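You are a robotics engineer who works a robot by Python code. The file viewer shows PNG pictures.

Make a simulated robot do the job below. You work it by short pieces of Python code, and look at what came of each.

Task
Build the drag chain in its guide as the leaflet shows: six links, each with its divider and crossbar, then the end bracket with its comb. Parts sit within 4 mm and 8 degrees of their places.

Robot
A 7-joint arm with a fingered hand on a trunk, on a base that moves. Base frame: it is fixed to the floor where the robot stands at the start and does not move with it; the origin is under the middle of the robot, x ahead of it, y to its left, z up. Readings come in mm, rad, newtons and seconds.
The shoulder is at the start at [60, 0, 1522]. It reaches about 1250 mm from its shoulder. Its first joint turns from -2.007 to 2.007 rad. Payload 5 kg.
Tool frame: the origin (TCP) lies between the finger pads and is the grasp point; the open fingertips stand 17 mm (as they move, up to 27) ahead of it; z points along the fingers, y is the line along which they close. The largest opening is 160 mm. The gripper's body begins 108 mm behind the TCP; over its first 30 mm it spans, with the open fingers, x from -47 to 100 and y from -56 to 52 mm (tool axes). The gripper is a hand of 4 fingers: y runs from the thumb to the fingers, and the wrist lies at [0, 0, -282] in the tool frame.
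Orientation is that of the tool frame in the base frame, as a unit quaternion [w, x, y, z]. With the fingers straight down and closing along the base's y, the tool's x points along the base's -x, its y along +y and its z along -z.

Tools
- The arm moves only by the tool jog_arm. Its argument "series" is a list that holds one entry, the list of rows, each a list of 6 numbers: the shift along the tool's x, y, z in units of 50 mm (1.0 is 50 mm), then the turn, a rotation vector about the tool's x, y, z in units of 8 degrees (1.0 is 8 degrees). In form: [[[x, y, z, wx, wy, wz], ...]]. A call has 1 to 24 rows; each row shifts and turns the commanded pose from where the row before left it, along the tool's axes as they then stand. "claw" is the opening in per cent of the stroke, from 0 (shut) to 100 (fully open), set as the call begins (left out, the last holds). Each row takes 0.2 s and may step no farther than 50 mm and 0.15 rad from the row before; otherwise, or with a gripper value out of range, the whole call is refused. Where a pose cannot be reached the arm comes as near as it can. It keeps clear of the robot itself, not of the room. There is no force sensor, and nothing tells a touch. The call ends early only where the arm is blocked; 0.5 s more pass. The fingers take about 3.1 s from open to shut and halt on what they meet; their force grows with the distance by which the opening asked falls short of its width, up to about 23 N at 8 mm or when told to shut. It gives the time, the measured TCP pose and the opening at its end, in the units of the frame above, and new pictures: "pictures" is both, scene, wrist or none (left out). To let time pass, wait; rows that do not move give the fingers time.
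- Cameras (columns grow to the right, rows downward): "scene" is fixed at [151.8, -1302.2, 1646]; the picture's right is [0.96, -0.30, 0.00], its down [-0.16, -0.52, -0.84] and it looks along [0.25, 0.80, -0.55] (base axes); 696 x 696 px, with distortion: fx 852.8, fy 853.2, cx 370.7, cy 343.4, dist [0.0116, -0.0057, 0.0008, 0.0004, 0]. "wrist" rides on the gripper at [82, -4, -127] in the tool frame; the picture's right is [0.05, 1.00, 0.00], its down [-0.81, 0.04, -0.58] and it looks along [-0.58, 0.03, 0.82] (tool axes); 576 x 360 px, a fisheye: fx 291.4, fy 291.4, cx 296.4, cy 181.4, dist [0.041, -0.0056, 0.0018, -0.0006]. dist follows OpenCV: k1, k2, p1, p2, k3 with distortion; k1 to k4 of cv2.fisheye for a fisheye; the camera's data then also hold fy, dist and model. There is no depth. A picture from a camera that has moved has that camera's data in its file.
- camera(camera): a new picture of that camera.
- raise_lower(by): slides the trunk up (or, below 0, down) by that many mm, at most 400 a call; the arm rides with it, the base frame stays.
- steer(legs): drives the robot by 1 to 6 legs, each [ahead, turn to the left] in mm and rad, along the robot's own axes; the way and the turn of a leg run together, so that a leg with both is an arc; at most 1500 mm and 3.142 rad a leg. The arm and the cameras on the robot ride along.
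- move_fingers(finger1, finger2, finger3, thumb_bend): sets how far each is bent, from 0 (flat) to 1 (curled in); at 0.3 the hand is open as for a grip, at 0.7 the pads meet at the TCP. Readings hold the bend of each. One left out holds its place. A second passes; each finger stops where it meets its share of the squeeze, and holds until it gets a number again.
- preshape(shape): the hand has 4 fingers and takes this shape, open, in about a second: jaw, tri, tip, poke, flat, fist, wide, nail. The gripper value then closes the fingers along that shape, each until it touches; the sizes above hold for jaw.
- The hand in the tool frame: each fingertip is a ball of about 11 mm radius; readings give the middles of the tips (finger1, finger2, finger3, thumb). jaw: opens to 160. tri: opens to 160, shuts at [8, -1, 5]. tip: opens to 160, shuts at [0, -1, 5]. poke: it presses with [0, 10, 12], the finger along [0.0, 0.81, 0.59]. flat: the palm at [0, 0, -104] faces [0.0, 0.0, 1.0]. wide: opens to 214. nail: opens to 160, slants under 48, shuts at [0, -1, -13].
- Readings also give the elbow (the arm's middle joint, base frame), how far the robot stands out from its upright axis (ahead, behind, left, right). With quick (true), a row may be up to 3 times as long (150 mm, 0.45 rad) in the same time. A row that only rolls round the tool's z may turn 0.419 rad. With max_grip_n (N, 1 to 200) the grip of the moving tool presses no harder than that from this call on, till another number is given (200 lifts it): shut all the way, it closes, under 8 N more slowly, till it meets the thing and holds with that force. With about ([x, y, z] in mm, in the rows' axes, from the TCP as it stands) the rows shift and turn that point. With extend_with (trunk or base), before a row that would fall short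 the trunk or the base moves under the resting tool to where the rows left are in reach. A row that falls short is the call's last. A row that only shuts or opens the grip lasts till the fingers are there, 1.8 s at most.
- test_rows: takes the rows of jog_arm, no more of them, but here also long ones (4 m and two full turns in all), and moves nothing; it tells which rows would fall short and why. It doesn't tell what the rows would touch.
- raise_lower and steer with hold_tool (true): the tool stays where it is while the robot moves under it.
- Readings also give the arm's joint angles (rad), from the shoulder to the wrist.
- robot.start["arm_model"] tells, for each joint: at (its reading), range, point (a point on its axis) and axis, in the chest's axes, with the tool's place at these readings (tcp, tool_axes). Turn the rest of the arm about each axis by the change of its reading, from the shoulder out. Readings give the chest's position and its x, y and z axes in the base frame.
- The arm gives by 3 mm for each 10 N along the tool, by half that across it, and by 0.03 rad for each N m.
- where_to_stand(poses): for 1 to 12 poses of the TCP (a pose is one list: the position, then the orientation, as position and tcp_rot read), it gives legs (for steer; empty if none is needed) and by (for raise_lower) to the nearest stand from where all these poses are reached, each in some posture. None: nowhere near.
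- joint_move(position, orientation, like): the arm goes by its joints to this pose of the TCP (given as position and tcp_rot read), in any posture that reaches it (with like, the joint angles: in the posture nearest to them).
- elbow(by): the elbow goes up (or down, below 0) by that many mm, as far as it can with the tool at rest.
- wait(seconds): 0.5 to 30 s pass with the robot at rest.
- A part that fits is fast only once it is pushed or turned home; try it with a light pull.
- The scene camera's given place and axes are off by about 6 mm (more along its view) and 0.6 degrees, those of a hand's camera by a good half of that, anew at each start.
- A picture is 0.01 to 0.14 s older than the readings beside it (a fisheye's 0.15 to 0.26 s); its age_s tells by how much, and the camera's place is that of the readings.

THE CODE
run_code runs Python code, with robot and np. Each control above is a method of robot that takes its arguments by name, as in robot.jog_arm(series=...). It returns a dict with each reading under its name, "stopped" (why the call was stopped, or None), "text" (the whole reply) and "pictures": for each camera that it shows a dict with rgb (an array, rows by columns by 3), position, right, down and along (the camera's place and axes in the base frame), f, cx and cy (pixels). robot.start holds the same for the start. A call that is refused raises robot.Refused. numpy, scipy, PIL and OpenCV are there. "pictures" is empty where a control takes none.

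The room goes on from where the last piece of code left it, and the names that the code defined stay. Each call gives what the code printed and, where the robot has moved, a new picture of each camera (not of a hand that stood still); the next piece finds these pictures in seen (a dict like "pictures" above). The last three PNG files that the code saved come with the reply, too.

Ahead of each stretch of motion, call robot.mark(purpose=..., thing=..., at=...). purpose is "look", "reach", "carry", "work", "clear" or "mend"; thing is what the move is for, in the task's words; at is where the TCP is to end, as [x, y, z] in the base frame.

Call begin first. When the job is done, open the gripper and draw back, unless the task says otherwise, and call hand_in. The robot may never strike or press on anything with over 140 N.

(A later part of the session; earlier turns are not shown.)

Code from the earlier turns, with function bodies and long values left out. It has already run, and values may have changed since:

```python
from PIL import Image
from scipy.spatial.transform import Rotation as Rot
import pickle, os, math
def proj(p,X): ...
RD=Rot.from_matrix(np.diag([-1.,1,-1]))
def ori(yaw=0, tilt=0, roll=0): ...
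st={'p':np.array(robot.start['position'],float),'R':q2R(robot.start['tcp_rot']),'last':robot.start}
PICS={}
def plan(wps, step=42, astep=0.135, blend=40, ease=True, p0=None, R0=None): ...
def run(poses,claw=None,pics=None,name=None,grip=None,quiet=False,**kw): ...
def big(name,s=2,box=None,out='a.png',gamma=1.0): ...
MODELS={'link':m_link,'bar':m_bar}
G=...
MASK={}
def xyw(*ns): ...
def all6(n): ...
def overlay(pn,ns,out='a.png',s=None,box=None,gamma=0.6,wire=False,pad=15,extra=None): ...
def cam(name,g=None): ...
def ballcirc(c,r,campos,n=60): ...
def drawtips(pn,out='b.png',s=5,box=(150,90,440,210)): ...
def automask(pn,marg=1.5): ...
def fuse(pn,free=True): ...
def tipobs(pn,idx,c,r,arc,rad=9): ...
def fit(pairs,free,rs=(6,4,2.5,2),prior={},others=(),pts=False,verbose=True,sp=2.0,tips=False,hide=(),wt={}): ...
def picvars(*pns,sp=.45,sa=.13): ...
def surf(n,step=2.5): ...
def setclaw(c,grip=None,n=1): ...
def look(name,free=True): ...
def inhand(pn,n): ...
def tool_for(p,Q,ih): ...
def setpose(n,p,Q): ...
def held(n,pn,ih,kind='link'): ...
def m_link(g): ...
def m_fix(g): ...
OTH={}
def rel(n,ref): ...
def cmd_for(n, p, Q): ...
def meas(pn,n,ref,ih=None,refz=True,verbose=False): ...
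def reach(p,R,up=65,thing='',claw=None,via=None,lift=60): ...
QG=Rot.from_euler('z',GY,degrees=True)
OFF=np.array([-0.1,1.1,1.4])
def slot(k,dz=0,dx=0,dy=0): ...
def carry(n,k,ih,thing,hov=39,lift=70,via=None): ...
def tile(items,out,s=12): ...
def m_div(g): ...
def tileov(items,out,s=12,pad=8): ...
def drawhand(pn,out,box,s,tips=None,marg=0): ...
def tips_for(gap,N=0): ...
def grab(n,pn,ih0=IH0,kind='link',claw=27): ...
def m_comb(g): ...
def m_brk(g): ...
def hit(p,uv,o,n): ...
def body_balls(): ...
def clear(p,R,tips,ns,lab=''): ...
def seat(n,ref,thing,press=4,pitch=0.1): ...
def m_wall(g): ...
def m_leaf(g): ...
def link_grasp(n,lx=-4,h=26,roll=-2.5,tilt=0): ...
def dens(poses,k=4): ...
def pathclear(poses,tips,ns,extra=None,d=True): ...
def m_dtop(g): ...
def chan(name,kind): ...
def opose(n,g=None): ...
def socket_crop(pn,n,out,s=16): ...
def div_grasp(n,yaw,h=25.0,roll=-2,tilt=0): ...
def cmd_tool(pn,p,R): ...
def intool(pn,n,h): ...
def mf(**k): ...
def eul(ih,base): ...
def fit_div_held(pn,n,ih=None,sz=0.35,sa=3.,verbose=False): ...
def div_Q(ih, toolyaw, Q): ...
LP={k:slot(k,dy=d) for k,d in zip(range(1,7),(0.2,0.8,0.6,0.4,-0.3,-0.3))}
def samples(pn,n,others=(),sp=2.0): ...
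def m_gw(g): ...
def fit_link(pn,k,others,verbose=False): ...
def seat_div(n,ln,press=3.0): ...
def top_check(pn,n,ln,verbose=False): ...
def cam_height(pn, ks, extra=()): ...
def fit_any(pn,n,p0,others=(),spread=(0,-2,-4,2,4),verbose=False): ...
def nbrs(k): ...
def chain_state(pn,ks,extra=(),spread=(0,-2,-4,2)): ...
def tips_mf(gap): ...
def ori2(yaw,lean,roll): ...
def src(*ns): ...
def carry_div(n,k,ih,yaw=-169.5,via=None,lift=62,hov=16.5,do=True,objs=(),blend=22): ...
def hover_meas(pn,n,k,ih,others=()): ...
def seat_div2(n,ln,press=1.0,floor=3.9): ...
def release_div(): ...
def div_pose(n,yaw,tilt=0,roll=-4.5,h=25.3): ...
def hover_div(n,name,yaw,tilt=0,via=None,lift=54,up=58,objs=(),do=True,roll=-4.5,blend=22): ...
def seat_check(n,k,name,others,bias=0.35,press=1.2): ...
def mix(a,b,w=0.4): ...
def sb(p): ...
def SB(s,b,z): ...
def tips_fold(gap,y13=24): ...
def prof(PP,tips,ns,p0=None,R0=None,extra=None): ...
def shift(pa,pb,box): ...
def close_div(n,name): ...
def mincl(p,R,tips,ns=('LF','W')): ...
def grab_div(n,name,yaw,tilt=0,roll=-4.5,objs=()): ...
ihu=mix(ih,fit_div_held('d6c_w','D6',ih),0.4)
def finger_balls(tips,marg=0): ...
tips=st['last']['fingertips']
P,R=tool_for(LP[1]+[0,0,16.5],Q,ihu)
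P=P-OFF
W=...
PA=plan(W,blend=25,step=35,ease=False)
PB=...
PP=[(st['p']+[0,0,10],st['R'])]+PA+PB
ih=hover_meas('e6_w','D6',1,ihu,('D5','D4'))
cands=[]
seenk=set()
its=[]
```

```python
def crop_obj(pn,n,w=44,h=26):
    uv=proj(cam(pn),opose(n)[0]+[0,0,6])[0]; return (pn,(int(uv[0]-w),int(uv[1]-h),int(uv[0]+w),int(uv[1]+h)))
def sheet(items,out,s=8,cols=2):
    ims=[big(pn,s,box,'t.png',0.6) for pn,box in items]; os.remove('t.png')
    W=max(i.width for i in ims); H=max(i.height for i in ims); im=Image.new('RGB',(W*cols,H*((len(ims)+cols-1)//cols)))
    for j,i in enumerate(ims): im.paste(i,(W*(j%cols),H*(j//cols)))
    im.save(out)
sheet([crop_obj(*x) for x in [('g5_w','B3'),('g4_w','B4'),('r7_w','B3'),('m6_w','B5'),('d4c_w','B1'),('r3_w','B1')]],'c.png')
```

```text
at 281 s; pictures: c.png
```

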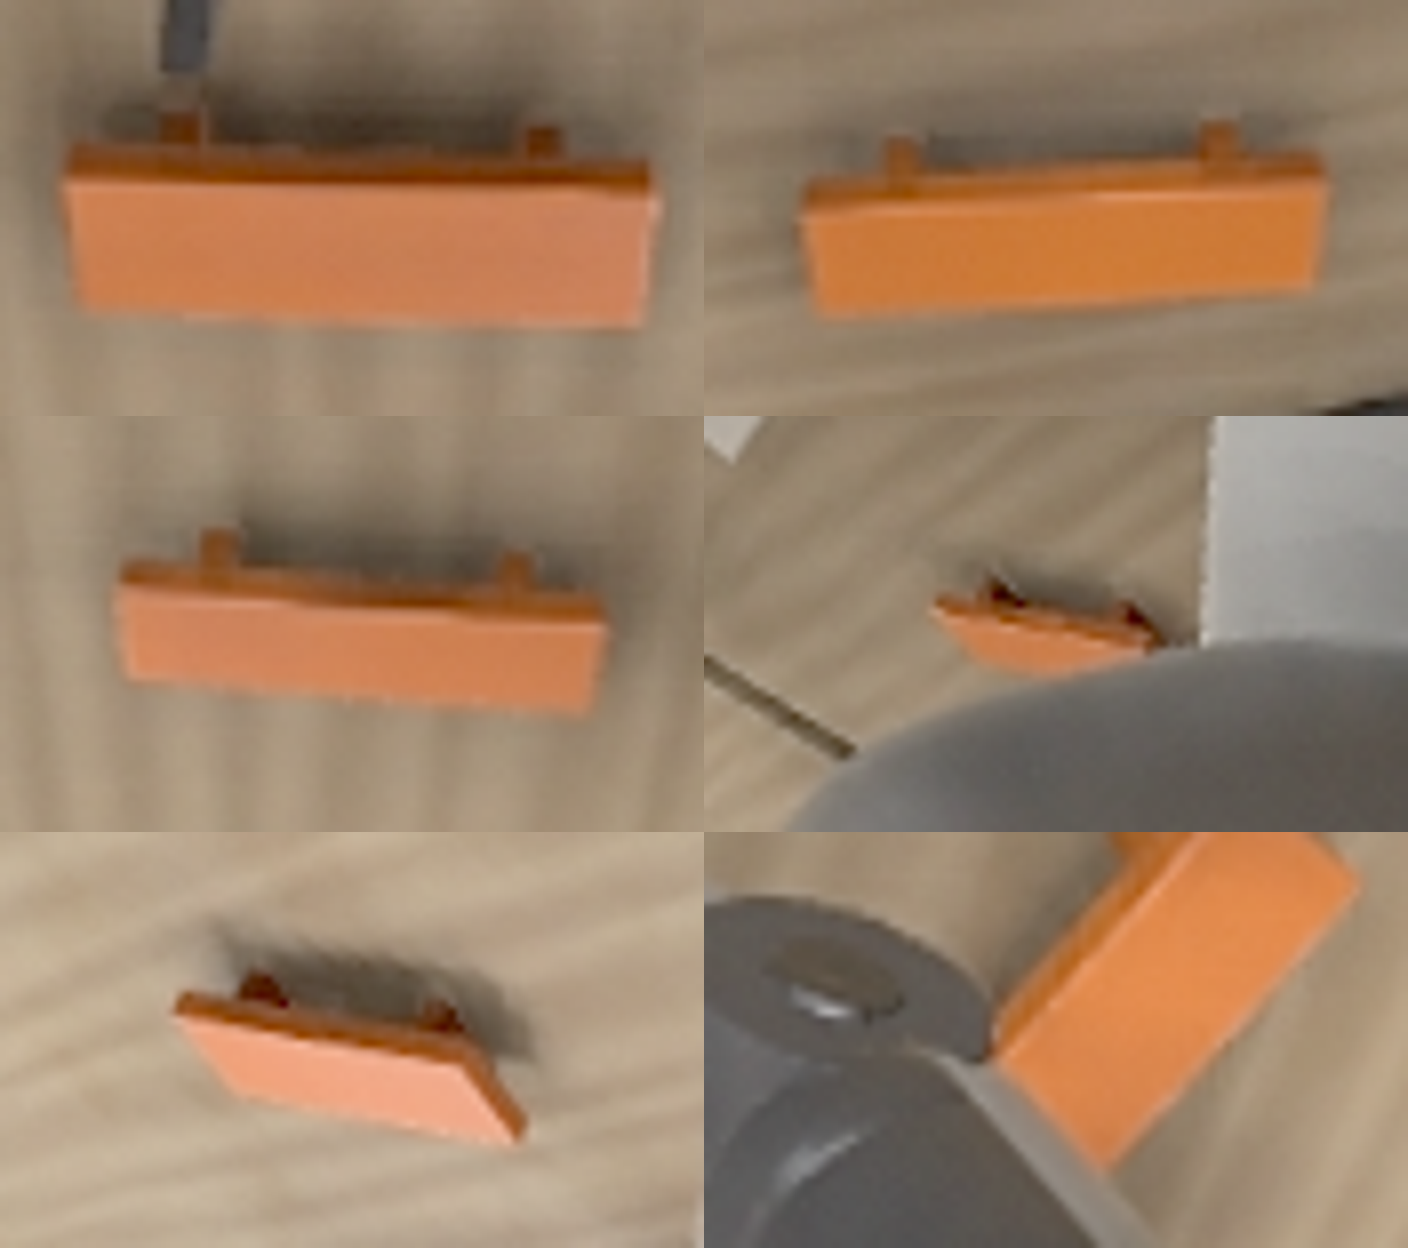

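```python
def bar_pose(n,mode,yaw,tilt=0,roll=0,zb=17.6,off=0):
    y0=G[n+'.yaw']-(90 if mode=='W' else 0); R=ori(yaw+(y0-yaw+90)%180-90,tilt,roll)
    c=opose(n)[0]+opose(n)[1].apply([0,off,0])+[0,0,zb-5.5]
    return c-R.apply([0,0,5.5]),R
p,R=bar_pose('B1','L',-17); print(p,(R*RD.inv()).as_euler('ZYX',degrees=True))
clear(p,R,tips_for(67),['LF','L3','GW','B1']); clear(p,R,tips_for(55,1),['LF','L3','GW'])
release_div(); look('e6c',free=False); fit_link('e6c_w',1,('D6','D5')); top_check('e6c_w','D6','L1'); setpose('D6',LP[1]+[0,0,3.9],QG)
top=st['p']+[0,0,56]
run(plan([(top,st['R'])]),quiet=True)
robot.mark(purpose='reach',thing='crossbar',at=p.tolist())
run(plan([(p-OFF+[0,0,68],R),(p-OFF+[0,0,28],R)],blend=25,step=30),claw=42)
look('b1'); print(st['last']['fingertips'])
OTH[('b1_w','B1')]=(); fit([('b1_w','B1')],xyw('B1'),rs=(5,4,3,2),sp=1.0)
overlay('b1_w',['B1'],'a.png',s=9,pad=20)
```

```text
[449.41  66.29 817.92] [-16.74   0.     0.  ]
 table [19.6  0.6 19.6  0.8] LF:[132.7  79.4  80.8 104.8] palm 98 wrist 137 cam 199 L3:[ 96.1  94.5 138.9  50. ] GW:[ 94.8  88.2 143.8  43.7] B1:[72.7  5.2 72.7  6.5]
 table [2.1 0.6 2.1 0.8] LF:[123.   79.   74.1 102. ] palm 98 wrist 137 cam 199 L3:[ 90.8  91.5 135.7  50.8] GW:[ 84.5  85.4 136.6  46.2]
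bend [0.0, 0.64, 0.92, 0.62] tips [[29.9, 126.1, -15.9], [0.5, 21.6, 5.6], [-30.2, -23.3, -35.1], [-0.3, -27.0, 4.1]] t 282.0
score 1.00 top if seated: along -0.05 lateral 0.30 yaw -0.6; if centred, proud by 0.52 in tool [-0.55  0.08  1.02]
t 285.6 pos [449.4  65.6 844.5] err [-0.11  0.41 -0.02] rot err(deg, base) [-0.08  0.24 -0.06] gap 66.7 stopped None
[[29.6, 125.6, -14.7], [0.1, 44.0, 6.5], [-29.8, 125.7, -14.4], [0.1, -46.8, 4.1]]
n 235 med 0.16 B1.x=448.52(0.04) B1.y=67.54(0.05) B1.yaw=-16.46(0.12)
at 286 s; pictures: scene, wrist, a.png
```

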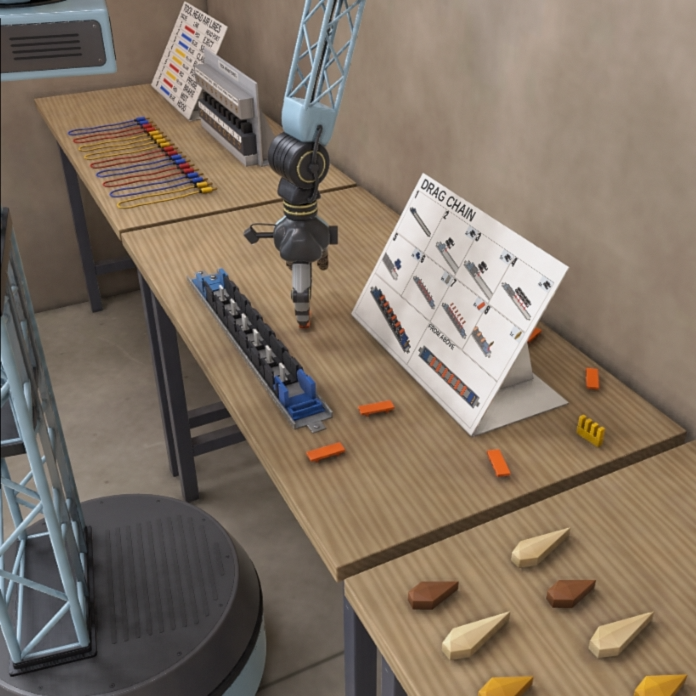

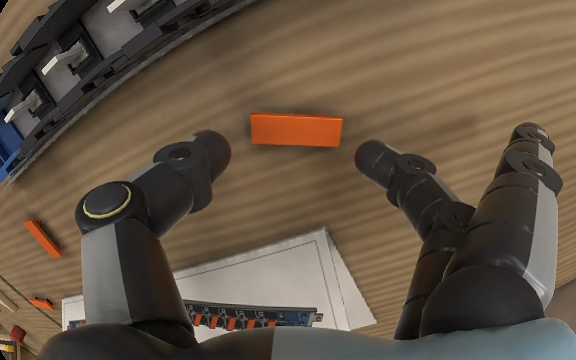

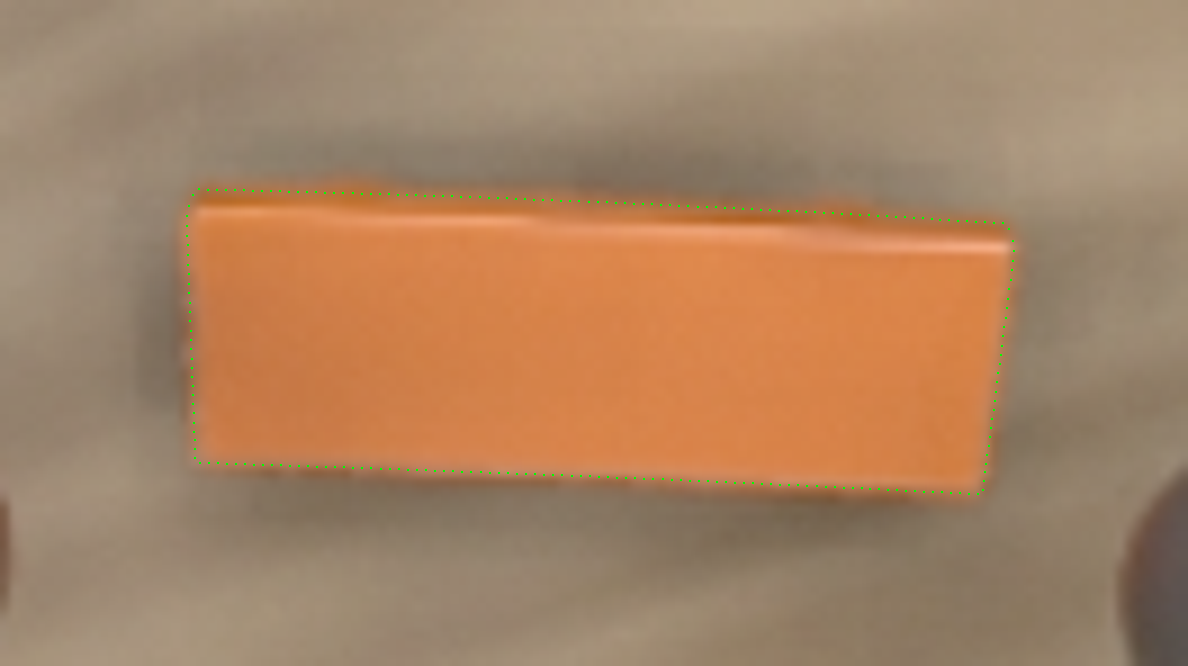

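```python
p,R=bar_pose('B1','L',-17,zb=17.8); pc,Rc=cmd_tool('b1_w',p,R)
robot.mark(purpose='reach',thing='crossbar',at=pc.tolist())
run([(pc+[0,0,15],Rc),(pc+[0,0,5],Rc),(pc,Rc)])
setclaw(29,grip=10); look('b1c',free=False); print(st['last']['fingertips'])
fit([('b1c_w','B1')],xyw('B1'),rs=(4,3,2),sp=1.0); ih=inhand('b1c_w','B1'); print(ih[0],(RD.inv()*ih[1]).as_euler('ZYX',degrees=True))
overlay('b1c_w',['B1'],'a.png',s=7,pad=35)
```

```text
t 287.0 pos [449.3  67.9 818.4] err [0.84 0.61 0.82] rot err(deg, base) [-0.12  0.4  -0.1 ] gap 66.8 stopped None
claw 29 t 288.1 gap 51.0 tips [0.2, 34.8, 5.6] [-0.2, -38.4, 3.7] None
[[29.6, 106.8, -2.1], [0.2, 34.8, 5.6], [-29.8, 107.7, -2.3], [-0.2, -38.4, 3.7]]
n 192 med 0.37 B1.x=448.77(0.07) B1.y=67.52(0.20) B1.yaw=-16.73(0.14)
[-0.03 -0.38 18.64] [-0.31 -0.16  0.18]
at 289 s; pictures: scene, wrist, a.png
```

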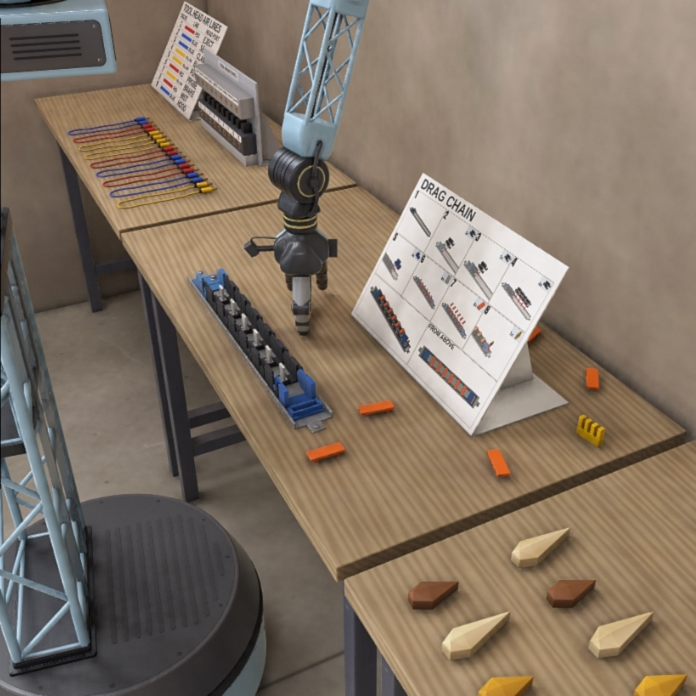

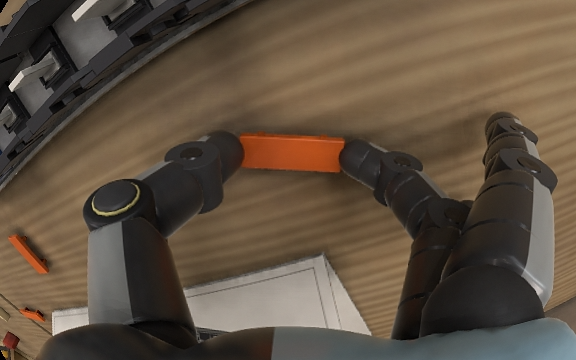

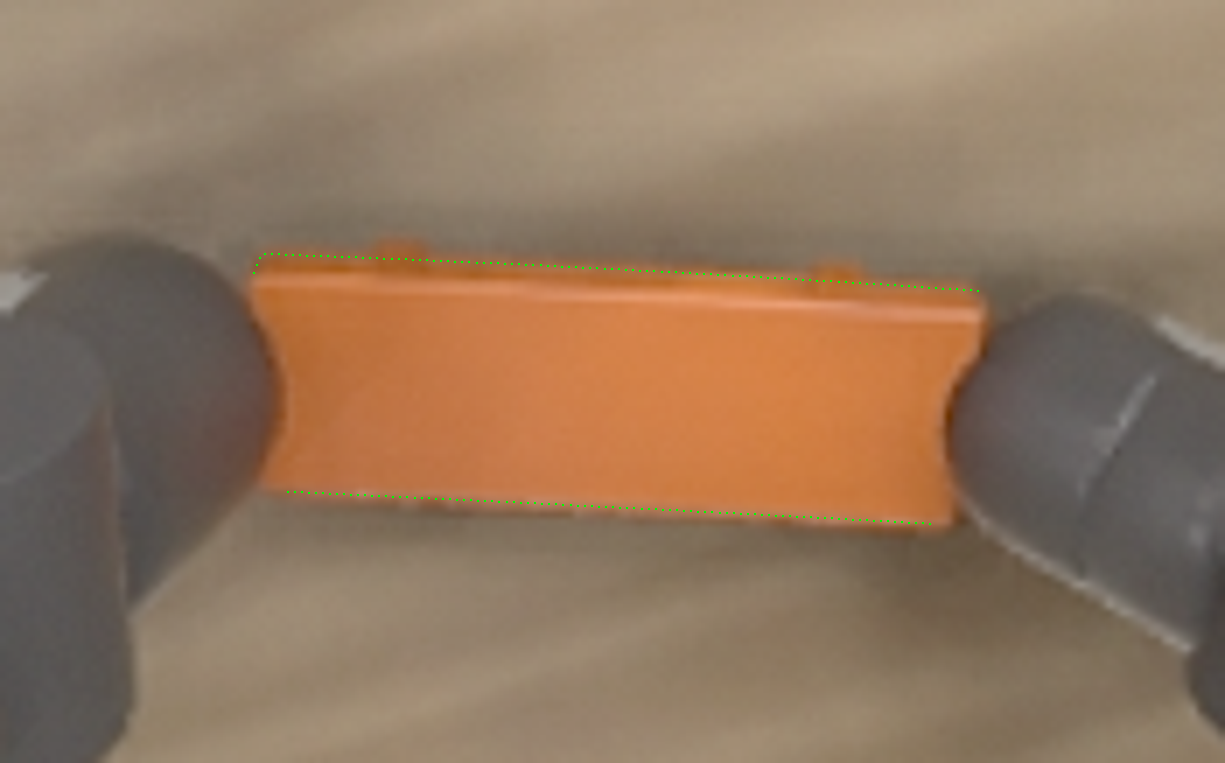

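```python
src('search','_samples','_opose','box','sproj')
print(MODELS['bar'], MODELS['bar'](G))
print(MODELS['comb'](G)[0], len(MODELS['comb'](G)))
```

```text
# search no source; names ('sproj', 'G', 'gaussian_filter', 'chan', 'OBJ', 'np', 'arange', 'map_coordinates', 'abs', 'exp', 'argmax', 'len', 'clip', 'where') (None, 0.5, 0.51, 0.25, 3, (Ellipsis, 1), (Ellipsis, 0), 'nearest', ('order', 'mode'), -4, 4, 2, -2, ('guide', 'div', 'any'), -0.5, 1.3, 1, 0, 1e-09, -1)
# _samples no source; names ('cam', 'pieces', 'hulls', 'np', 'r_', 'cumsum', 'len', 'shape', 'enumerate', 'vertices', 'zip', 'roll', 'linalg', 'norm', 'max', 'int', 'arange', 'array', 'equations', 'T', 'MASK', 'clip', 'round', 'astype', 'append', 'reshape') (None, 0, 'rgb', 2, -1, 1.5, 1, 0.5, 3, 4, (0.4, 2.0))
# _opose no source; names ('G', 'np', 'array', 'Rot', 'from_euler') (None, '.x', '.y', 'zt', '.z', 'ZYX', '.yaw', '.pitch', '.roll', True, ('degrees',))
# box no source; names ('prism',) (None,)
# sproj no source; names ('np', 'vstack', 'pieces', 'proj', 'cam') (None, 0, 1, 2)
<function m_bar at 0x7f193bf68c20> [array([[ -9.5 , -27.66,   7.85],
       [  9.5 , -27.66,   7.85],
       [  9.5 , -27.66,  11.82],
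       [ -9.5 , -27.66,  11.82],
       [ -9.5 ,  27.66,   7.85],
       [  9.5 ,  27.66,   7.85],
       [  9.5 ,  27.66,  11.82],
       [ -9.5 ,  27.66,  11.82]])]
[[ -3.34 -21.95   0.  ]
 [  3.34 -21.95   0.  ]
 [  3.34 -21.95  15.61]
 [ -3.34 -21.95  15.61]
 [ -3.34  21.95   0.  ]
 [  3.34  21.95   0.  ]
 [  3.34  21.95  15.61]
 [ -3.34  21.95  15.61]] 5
at 289 s; pictures: none, as the robot has not moved
```

```python
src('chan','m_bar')
def carry_bar(n,k,ih,yaw,via=None,lift=52,hov=40.,objs=(),do=True,blend=22,tips=None,step=42):
    ln='L%d'%k; setpose(ln,LP[k],QG)
    Q=div_Q(ih,yaw,QG); P,R=tool_for(LP[k]+[0,0,hov],Q,ih); P=P-OFF
    pre=[(st['p']+[0,0,5],st['R']),(st['p']+[0,0,15],st['R'])] if lift else []
    W=([(st['p']+[0,0,lift],st['R'])] if lift else [])+(via or [])+[(P+[0,0,20],R),(P+[0,0,5],R)]
    PP=pre+plan(W,blend=blend,step=step,p0=pre[-1][0] if pre else None,ease=not pre)+[(P,R)]
    ex=[(ih[0]+ih[1].apply([0,dy,6]),9.) for dy in(-20,0,20)]
    tips=tips or st['last']['fingertips']
    if objs: pathclear(PP,tips,list(objs),extra=ex)
    print(len(PP),'rows; P',P,'yaw',(R*RD.inv()).as_euler('ZYX',degrees=True))
    if do:
        robot.mark(purpose='carry',thing='crossbar',at=(P-[0,0,hov-27.15]).tolist()); run(PP)
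    return PP
PP=carry_bar('B1',1,ih,-79.5,objs=('L1','L2','L3','F2','LF'))
look('c1'); print(st['last']['fingertips'])
held('B1','c1_w',ih,'bar'); automask('c1_w',0.3)
fit([('c1_w','B1')],all6('B1'),rs=(3,2,2),sp=0.8,prior={'B1.z':0.4,'B1.pitch':2,'B1.roll':1})
ih2=inhand('c1_w','B1'); print(ih2[0],(RD.inv()*ih2[1]).as_euler('ZYX',degrees=True))
fit_link('c1_w',1,('B1','D6','D5'),verbose=True); print(QG.inv().apply(opose('L1')[0]-LP[1]),rel('B1','L1'))
overlay('c1_w',['B1','L1'],'a.png',s=7,box=(200,60,390,230))
```

```text
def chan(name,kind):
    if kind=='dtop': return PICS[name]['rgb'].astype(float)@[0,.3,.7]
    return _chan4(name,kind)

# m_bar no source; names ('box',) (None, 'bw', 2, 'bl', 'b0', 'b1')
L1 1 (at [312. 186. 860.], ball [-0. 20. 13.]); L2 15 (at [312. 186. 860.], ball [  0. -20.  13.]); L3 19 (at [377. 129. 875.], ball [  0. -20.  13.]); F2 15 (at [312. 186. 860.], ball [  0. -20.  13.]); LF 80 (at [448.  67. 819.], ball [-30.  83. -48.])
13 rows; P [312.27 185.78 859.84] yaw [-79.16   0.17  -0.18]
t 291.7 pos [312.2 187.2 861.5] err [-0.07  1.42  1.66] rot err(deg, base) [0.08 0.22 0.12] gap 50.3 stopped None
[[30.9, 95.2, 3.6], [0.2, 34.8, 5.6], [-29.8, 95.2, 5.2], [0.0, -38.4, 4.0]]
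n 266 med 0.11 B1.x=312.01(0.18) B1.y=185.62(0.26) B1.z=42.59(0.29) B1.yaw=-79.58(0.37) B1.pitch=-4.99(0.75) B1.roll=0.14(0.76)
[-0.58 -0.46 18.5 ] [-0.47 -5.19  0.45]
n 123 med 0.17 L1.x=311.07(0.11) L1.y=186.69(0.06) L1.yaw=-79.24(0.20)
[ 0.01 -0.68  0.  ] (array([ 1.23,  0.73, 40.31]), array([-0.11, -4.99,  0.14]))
at 292 s; pictures: scene, wrist, a.png
```

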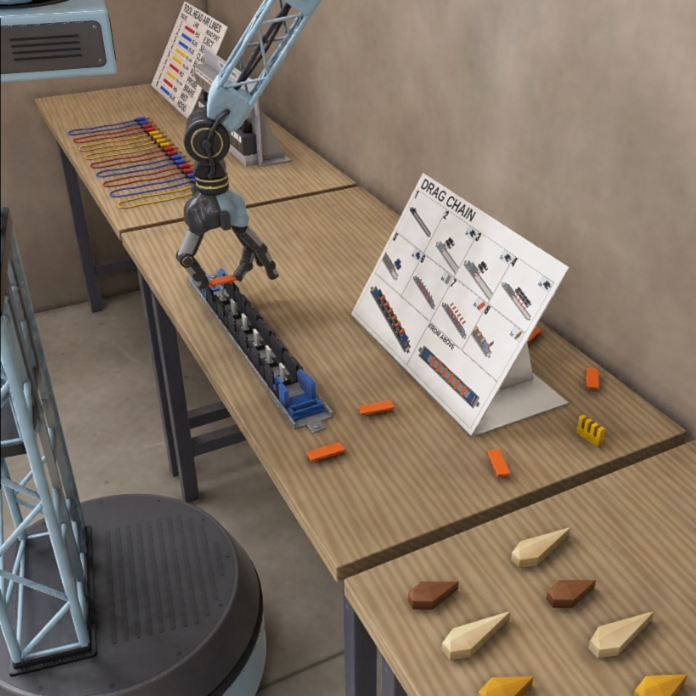

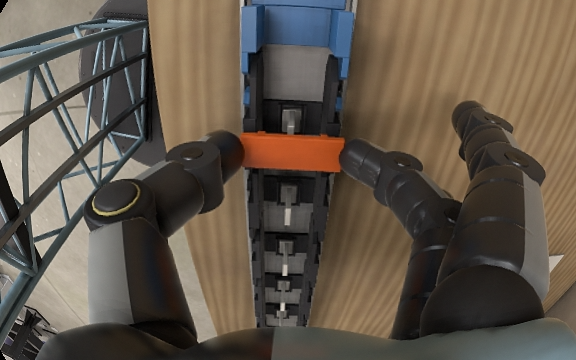

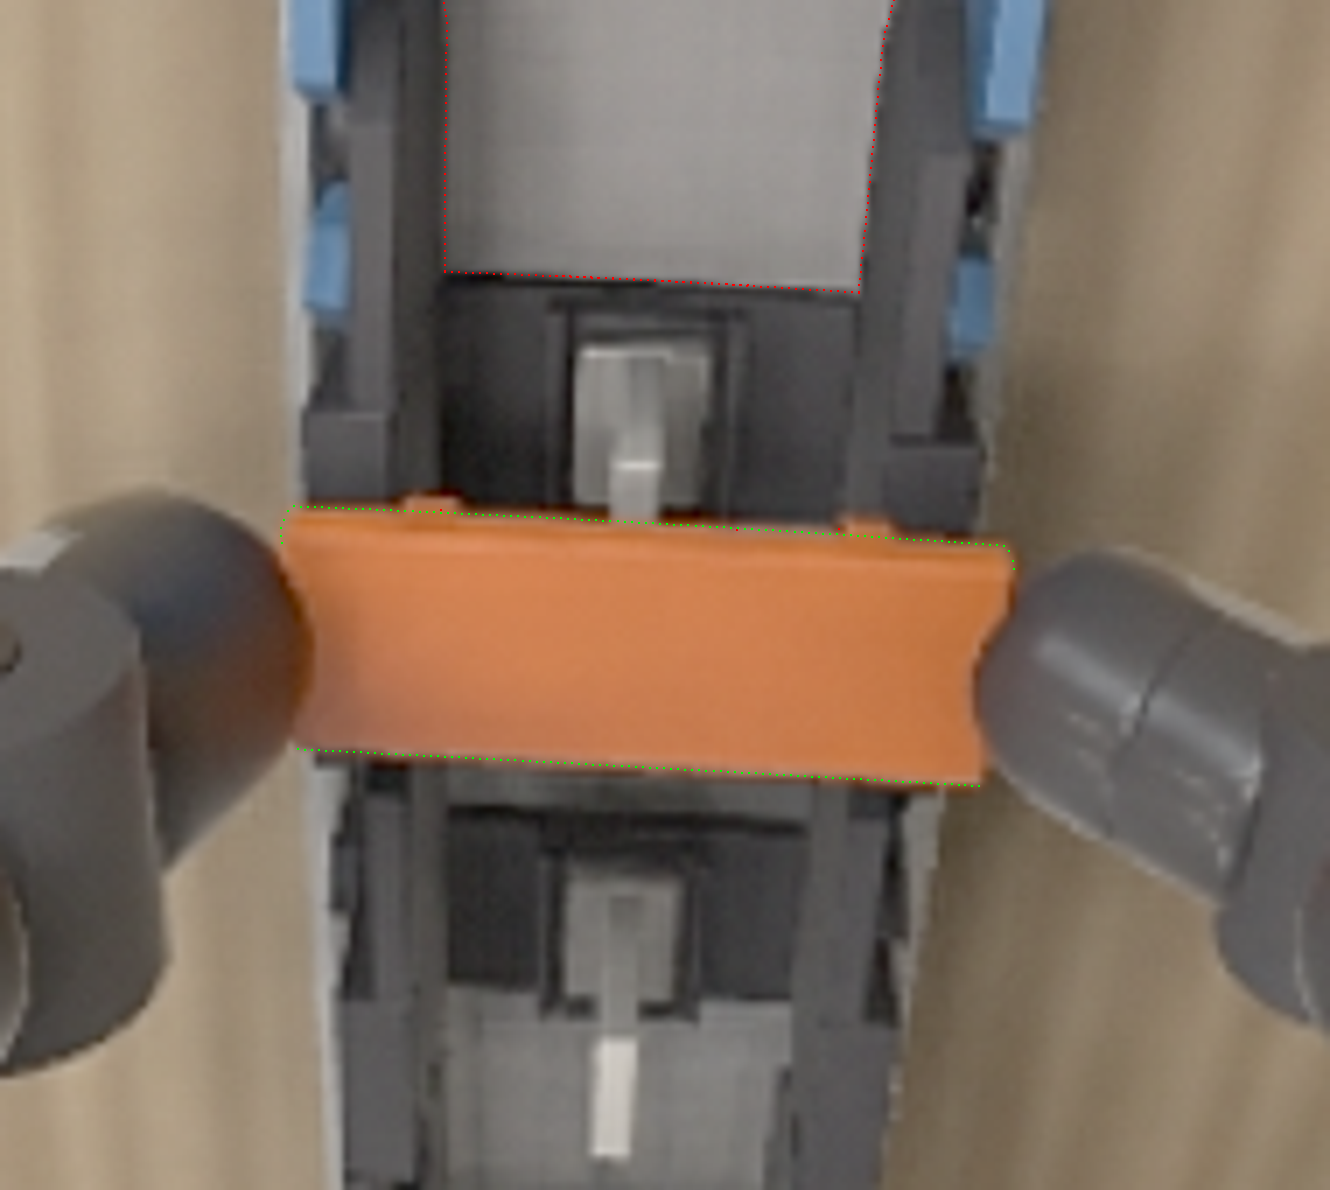

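```python
fit([('b1_w','B1')],[],rs=()) if False else None
def fit_bar_held(pn,n,ih,verbose=True,free_roll=True):
    held(n,pn,ih,'bar'); automask(pn,0.3); OTH[(pn,n)]=()
    fit([(pn,n)],xyw(n),rs=(3,2,2),sp=0.8,verbose=verbose); return inhand(pn,n)
held('B1','c1_w',ih,'bar')
fit([('c1_w','B1')],xyw('B1')+['bw','bl'],rs=(3,2,2),sp=0.8,prior={'bl':0.3})
ih2=fit_bar_held('c1_w','B1',ih); print(ih2[0],rel('B1','L1'))
def seat_bar(n,ln,press=1.5,dy=0):
    p0,Q0=opose(ln); Qc=opose(n)[1]; Q0=QG; Qt=min([Q0,Q0*Rot.from_euler('z',180,degrees=True)],key=lambda q:(q.inv()*Qc).magnitude())
    ph,Rh=cmd_for(n,p0+QG.apply([0,dy,27.15]),Qt); z=st['p'][2]-ph[2]
    robot.mark(purpose='work',thing='crossbar',at=ph.tolist())
    run([(ph+[0,0,d],Rh) for d in [z-1.5,z-3.5]+list(np.linspace(z-6,-press,4))]); return ph,Rh
e0=np.array(st['last']['position'])-st['p']
ph,Rh=seat_bar('B1','L1',1.0); look('c1b',free=False); print('err before',e0,'now',np.array(st['last']['position'])-st['p'],st['last']['fingertips'])
ih3=fit_bar_held('c1b_w','B1',ih2); fit_link('c1b_w',1,('B1','D6','D5')); print(ih3[0],rel('B1','L1'))
overlay('c1b_w',['B1','L1'],'a.png',s=7,box=(200,60,390,230))
```

```text
n 265 med 0.11 B1.x=311.86(0.10) B1.y=186.34(0.03) B1.yaw=-79.72(0.09) bw=19.58(0.05) bl=55.05(0.17)
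n 264 med 0.11 B1.x=311.86(0.10) B1.y=186.34(0.03) B1.yaw=-79.72(0.09)
[ 0.16 -0.47 18.64] (array([ 0.49,  0.72, 40.17]), array([-0.25,  0.04, -0.12]))
t 293.7 pos [311.5 188.  849.8] err [0.06 1.87 3.98] rot err(deg, base) [ 0.09  0.34 -0.13] gap 50.5 stopped None
err before [-0.17  1.42  1.86] now [0.06 1.77 4.08] [[30.9, 95.2, 3.6], [0.2, 34.8, 5.6], [-29.8, 95.2, 5.2], [0.0, -38.4, 4.0]]
n 259 med 0.2 B1.x=311.65(0.13) B1.y=186.40(0.04) B1.yaw=-79.41(0.10)
[-0.67 -0.25 18.64] (array([-0.01, -0.15, 28.4 ]), array([ 0.06,  0.04, -0.17]))
at 294 s; pictures: scene, wrist, a.png
```

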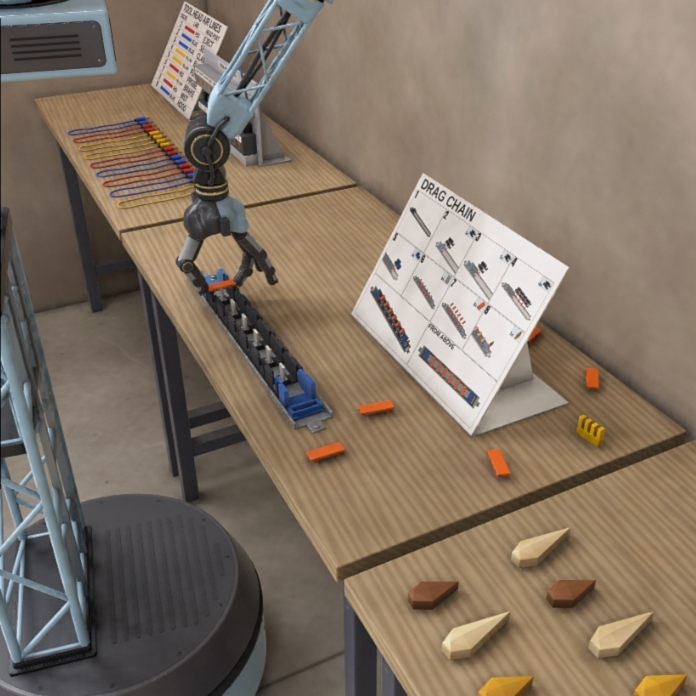

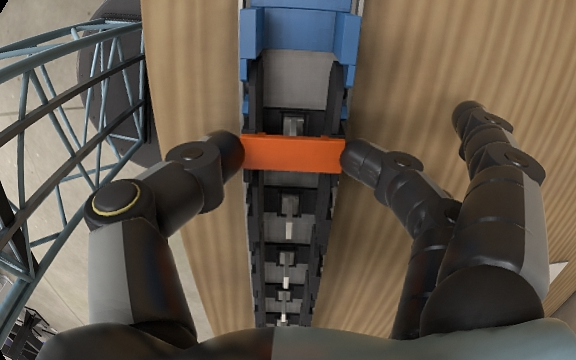

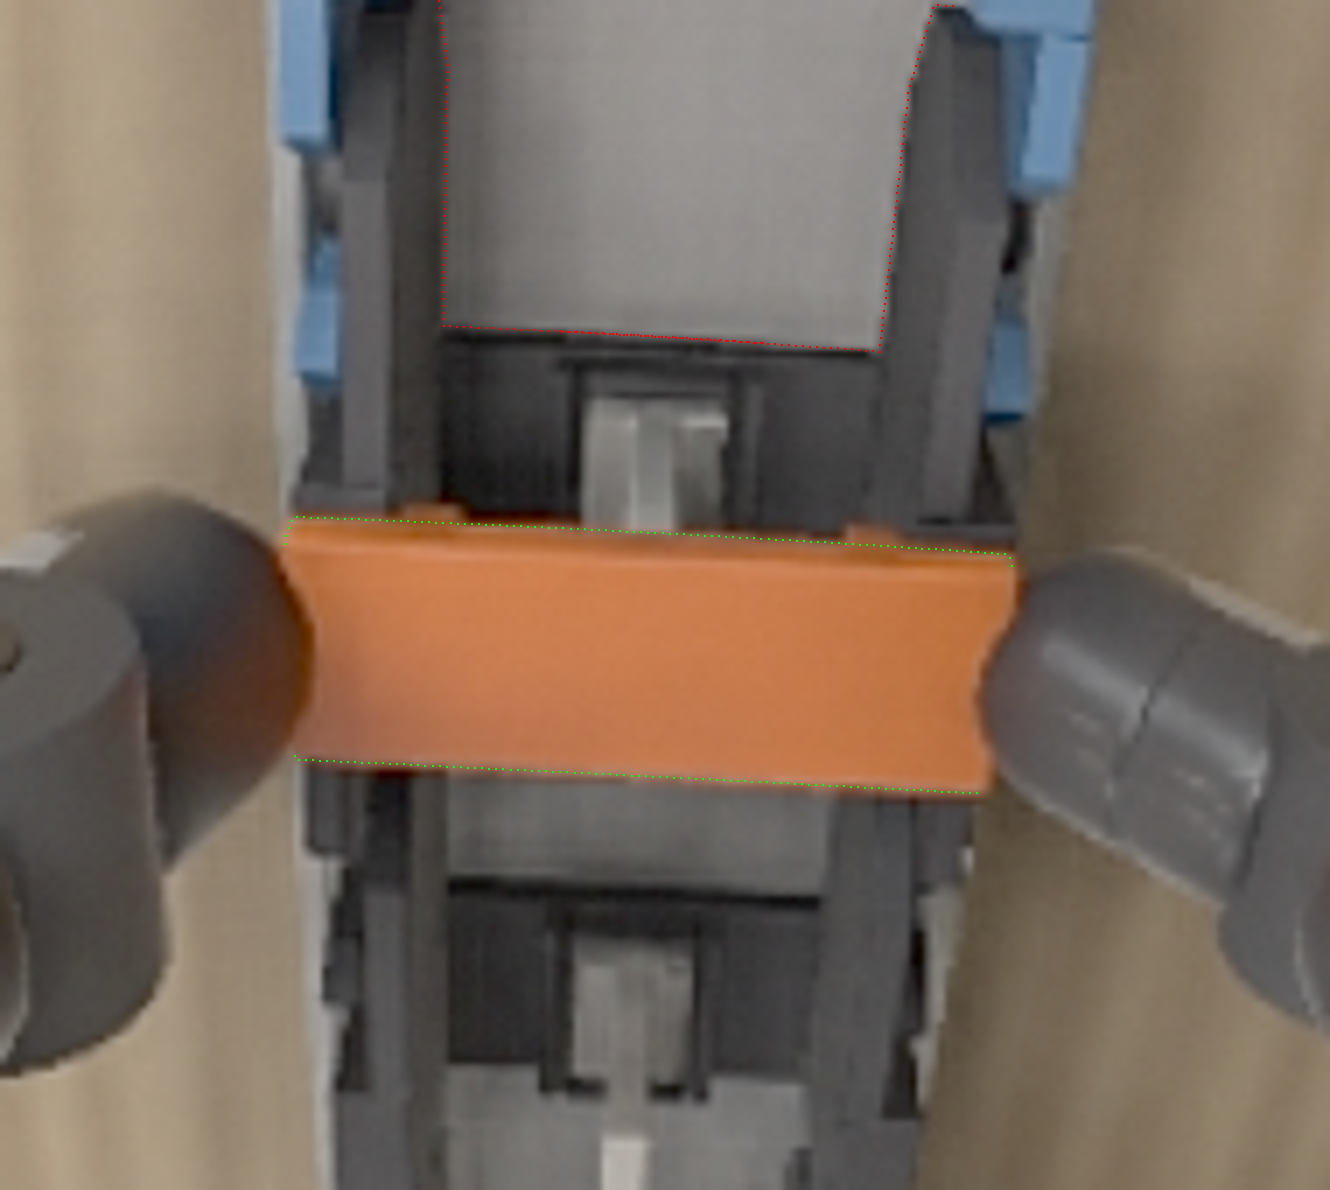

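```python
robot.mark(purpose='work',thing='crossbar',at=(ph-[0,0,5]).tolist())
run([(ph+[0,0,-3],Rh),(ph+[0,0,-5],Rh)]); look('c1c',free=False); print(np.array(st['last']['position'])-st['p'],st['last']['fingertips'])
ih4=fit_bar_held('c1c_w','B1',ih3); fit_link('c1c_w',1,('B1','D6','D5')); print(ih4[0],rel('B1','L1'))
run([(ph+[0,0,0],Rh),(ph+[0,0,3.5],Rh)]); look('c1d',free=False); print(np.array(st['last']['position'])-st['p'],st['last']['fingertips'])
ih5=fit_bar_held('c1d_w','B1',ih3); fit_link('c1d_w',1,('B1','D6','D5')); print(ih5[0],rel('B1','L1'))
sheet([(k,(225,110,365,190)) for k in('c1_w','c1b_w','c1c_w','c1d_w')],'c.png',s=5)
```

```text
t 294.9 pos [311.5 187.6 848.6] err [0.06 1.47 6.78] rot err(deg, base) [ 0.11  0.18 -0.21] gap 51.0 stopped None
[0.06 1.47 6.78] [[30.9, 95.2, 3.6], [0.1, 35.7, 5.9], [-29.8, 95.2, 5.2], [0.0, -38.4, 4.0]]
n 252 med 0.35 B1.x=311.46(0.16) B1.y=185.81(0.04) B1.yaw=-79.32(0.12)
[-1.49  0.1  18.63] (array([ 0.66, -0.12, 27.32]), array([ 0.15,  0.14, -0.07]))
t 296.1 pos [311.3 186.4 851.6] err [-0.14  0.27  1.28] rot err(deg, base) [ 0.11  0.18 -0.21] gap 50.7 stopped None
[-0.14  0.27  1.28] [[30.9, 95.2, 3.6], [0.2, 34.4, 6.0], [-29.8, 95.2, 5.2], [0.0, -38.4, 4.0]]
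n 259 med 0.11 B1.x=311.39(0.13) B1.y=186.72(0.04) B1.yaw=-79.41(0.09)
[-0.01 -0.15 18.64] (array([-0.77, -0.17, 30.5 ]), array([ 0.06,  0.08, -0.04]))
at 297 s; pictures: scene, wrist, c.png
```

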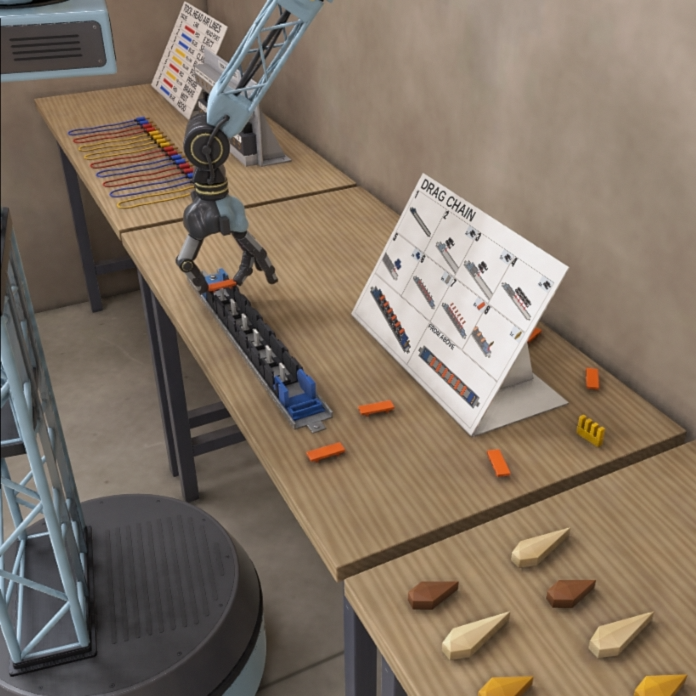

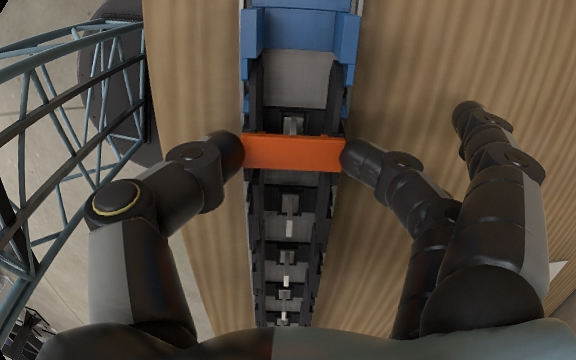

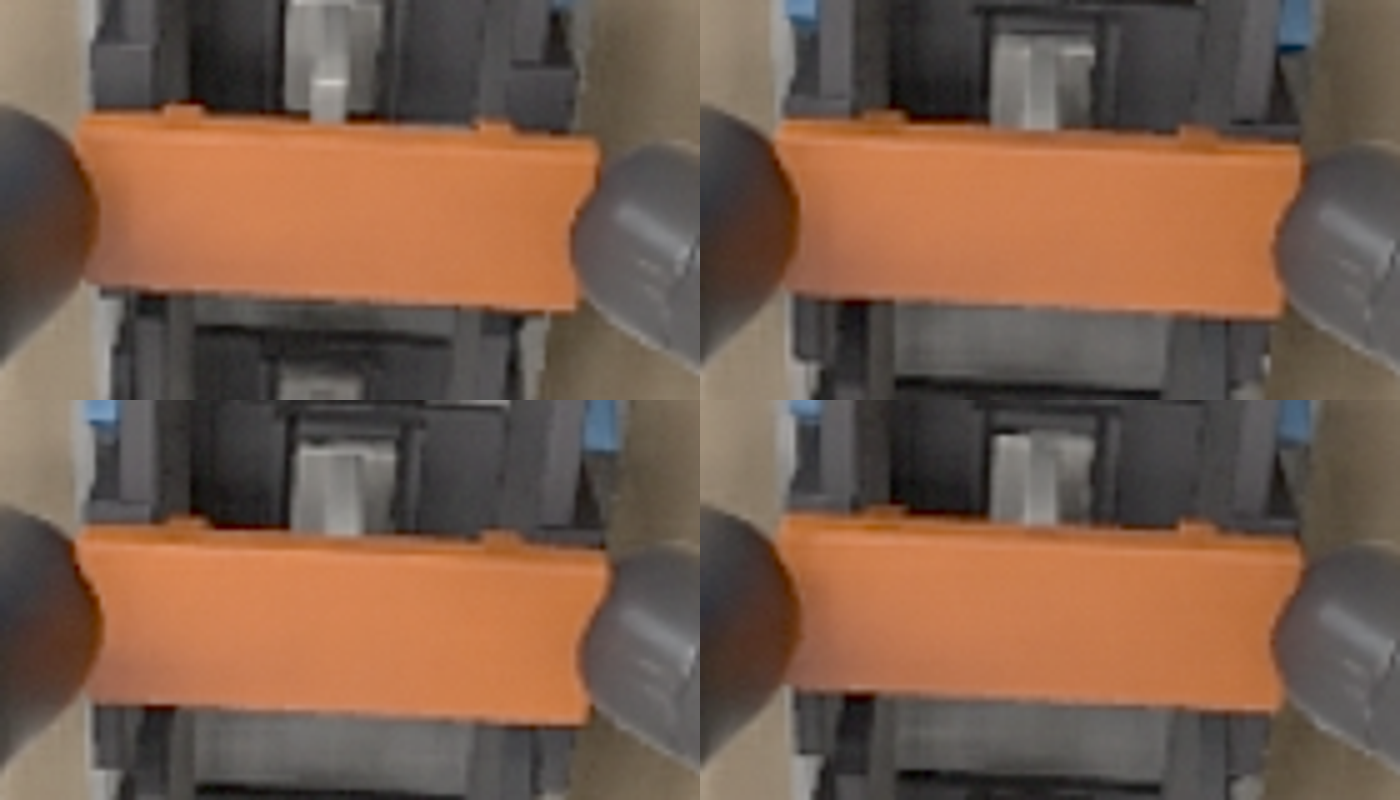

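```python
robot.mark(purpose='work',thing='crossbar',at=ph.tolist())
run([(ph+QG.apply([0.3,0,0.0]),Rh)],quiet=True)
robot.mark(purpose='clear',thing='crossbar',at=(ph+[0,0,40]).tolist())
setclaw(40,grip=200); look('c1e',free=False); print(st['last']['fingertips'],np.array(st['last']['position'])-st['p'])
def bar_check(pn,n,k,others=(),show=True):
    ln='L%d'%k; setpose(n,LP[k]+[0,0,27.15],QG); fit_link(pn,k,(n,)+tuple(others)); setpose(n,opose(ln)[0]+[0,0,27.15],QG); OTH[(pn,n)]=()
    fit([(pn,n)],xyw(n),rs=(4,3,2),sp=0.8,verbose=False); a=rel(n,ln); print(n,'if seated: along %.2f lateral %.2f yaw %.2f'%(a[0][0],a[0][1],a[1][0]),'link vs LP',QG.inv().apply(opose(ln)[0]-LP[k])[:2])
    if show: overlay(pn,[n,ln],'a.png',s=7,box=(200,60,390,230))
bar_check('c1e_w','B1',1,('D6','D5'))
fit([('c1e_w','B1')],xyw('B1')+['B1.z'],rs=(3,2),sp=0.8); print(rel('B1','L1'))
```

```text
claw 40 t 298.5 gap 64.2 tips [-0.4, 43.1, 6.1] [0.6, -45.2, 4.3] None
[[29.7, 124.3, -14.3], [-0.4, 43.1, 6.1], [-29.7, 124.7, -14.5], [0.6, -45.2, 4.3]] [0.1  0.96 0.68]
B1 if seated: along 0.69 lateral 0.08 yaw 0.16 link vs LP [-0.35 -0.11]
n 342 med 0.11 B1.x=311.43(0.04) B1.y=187.85(0.09) B1.yaw=-79.28(0.09) B1.z=31.90(0.16)
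(array([-0.72, -0.01, 29.62]), array([0.19, 0.  , 0.  ]))
at 299 s; pictures: scene, wrist, a.png
```

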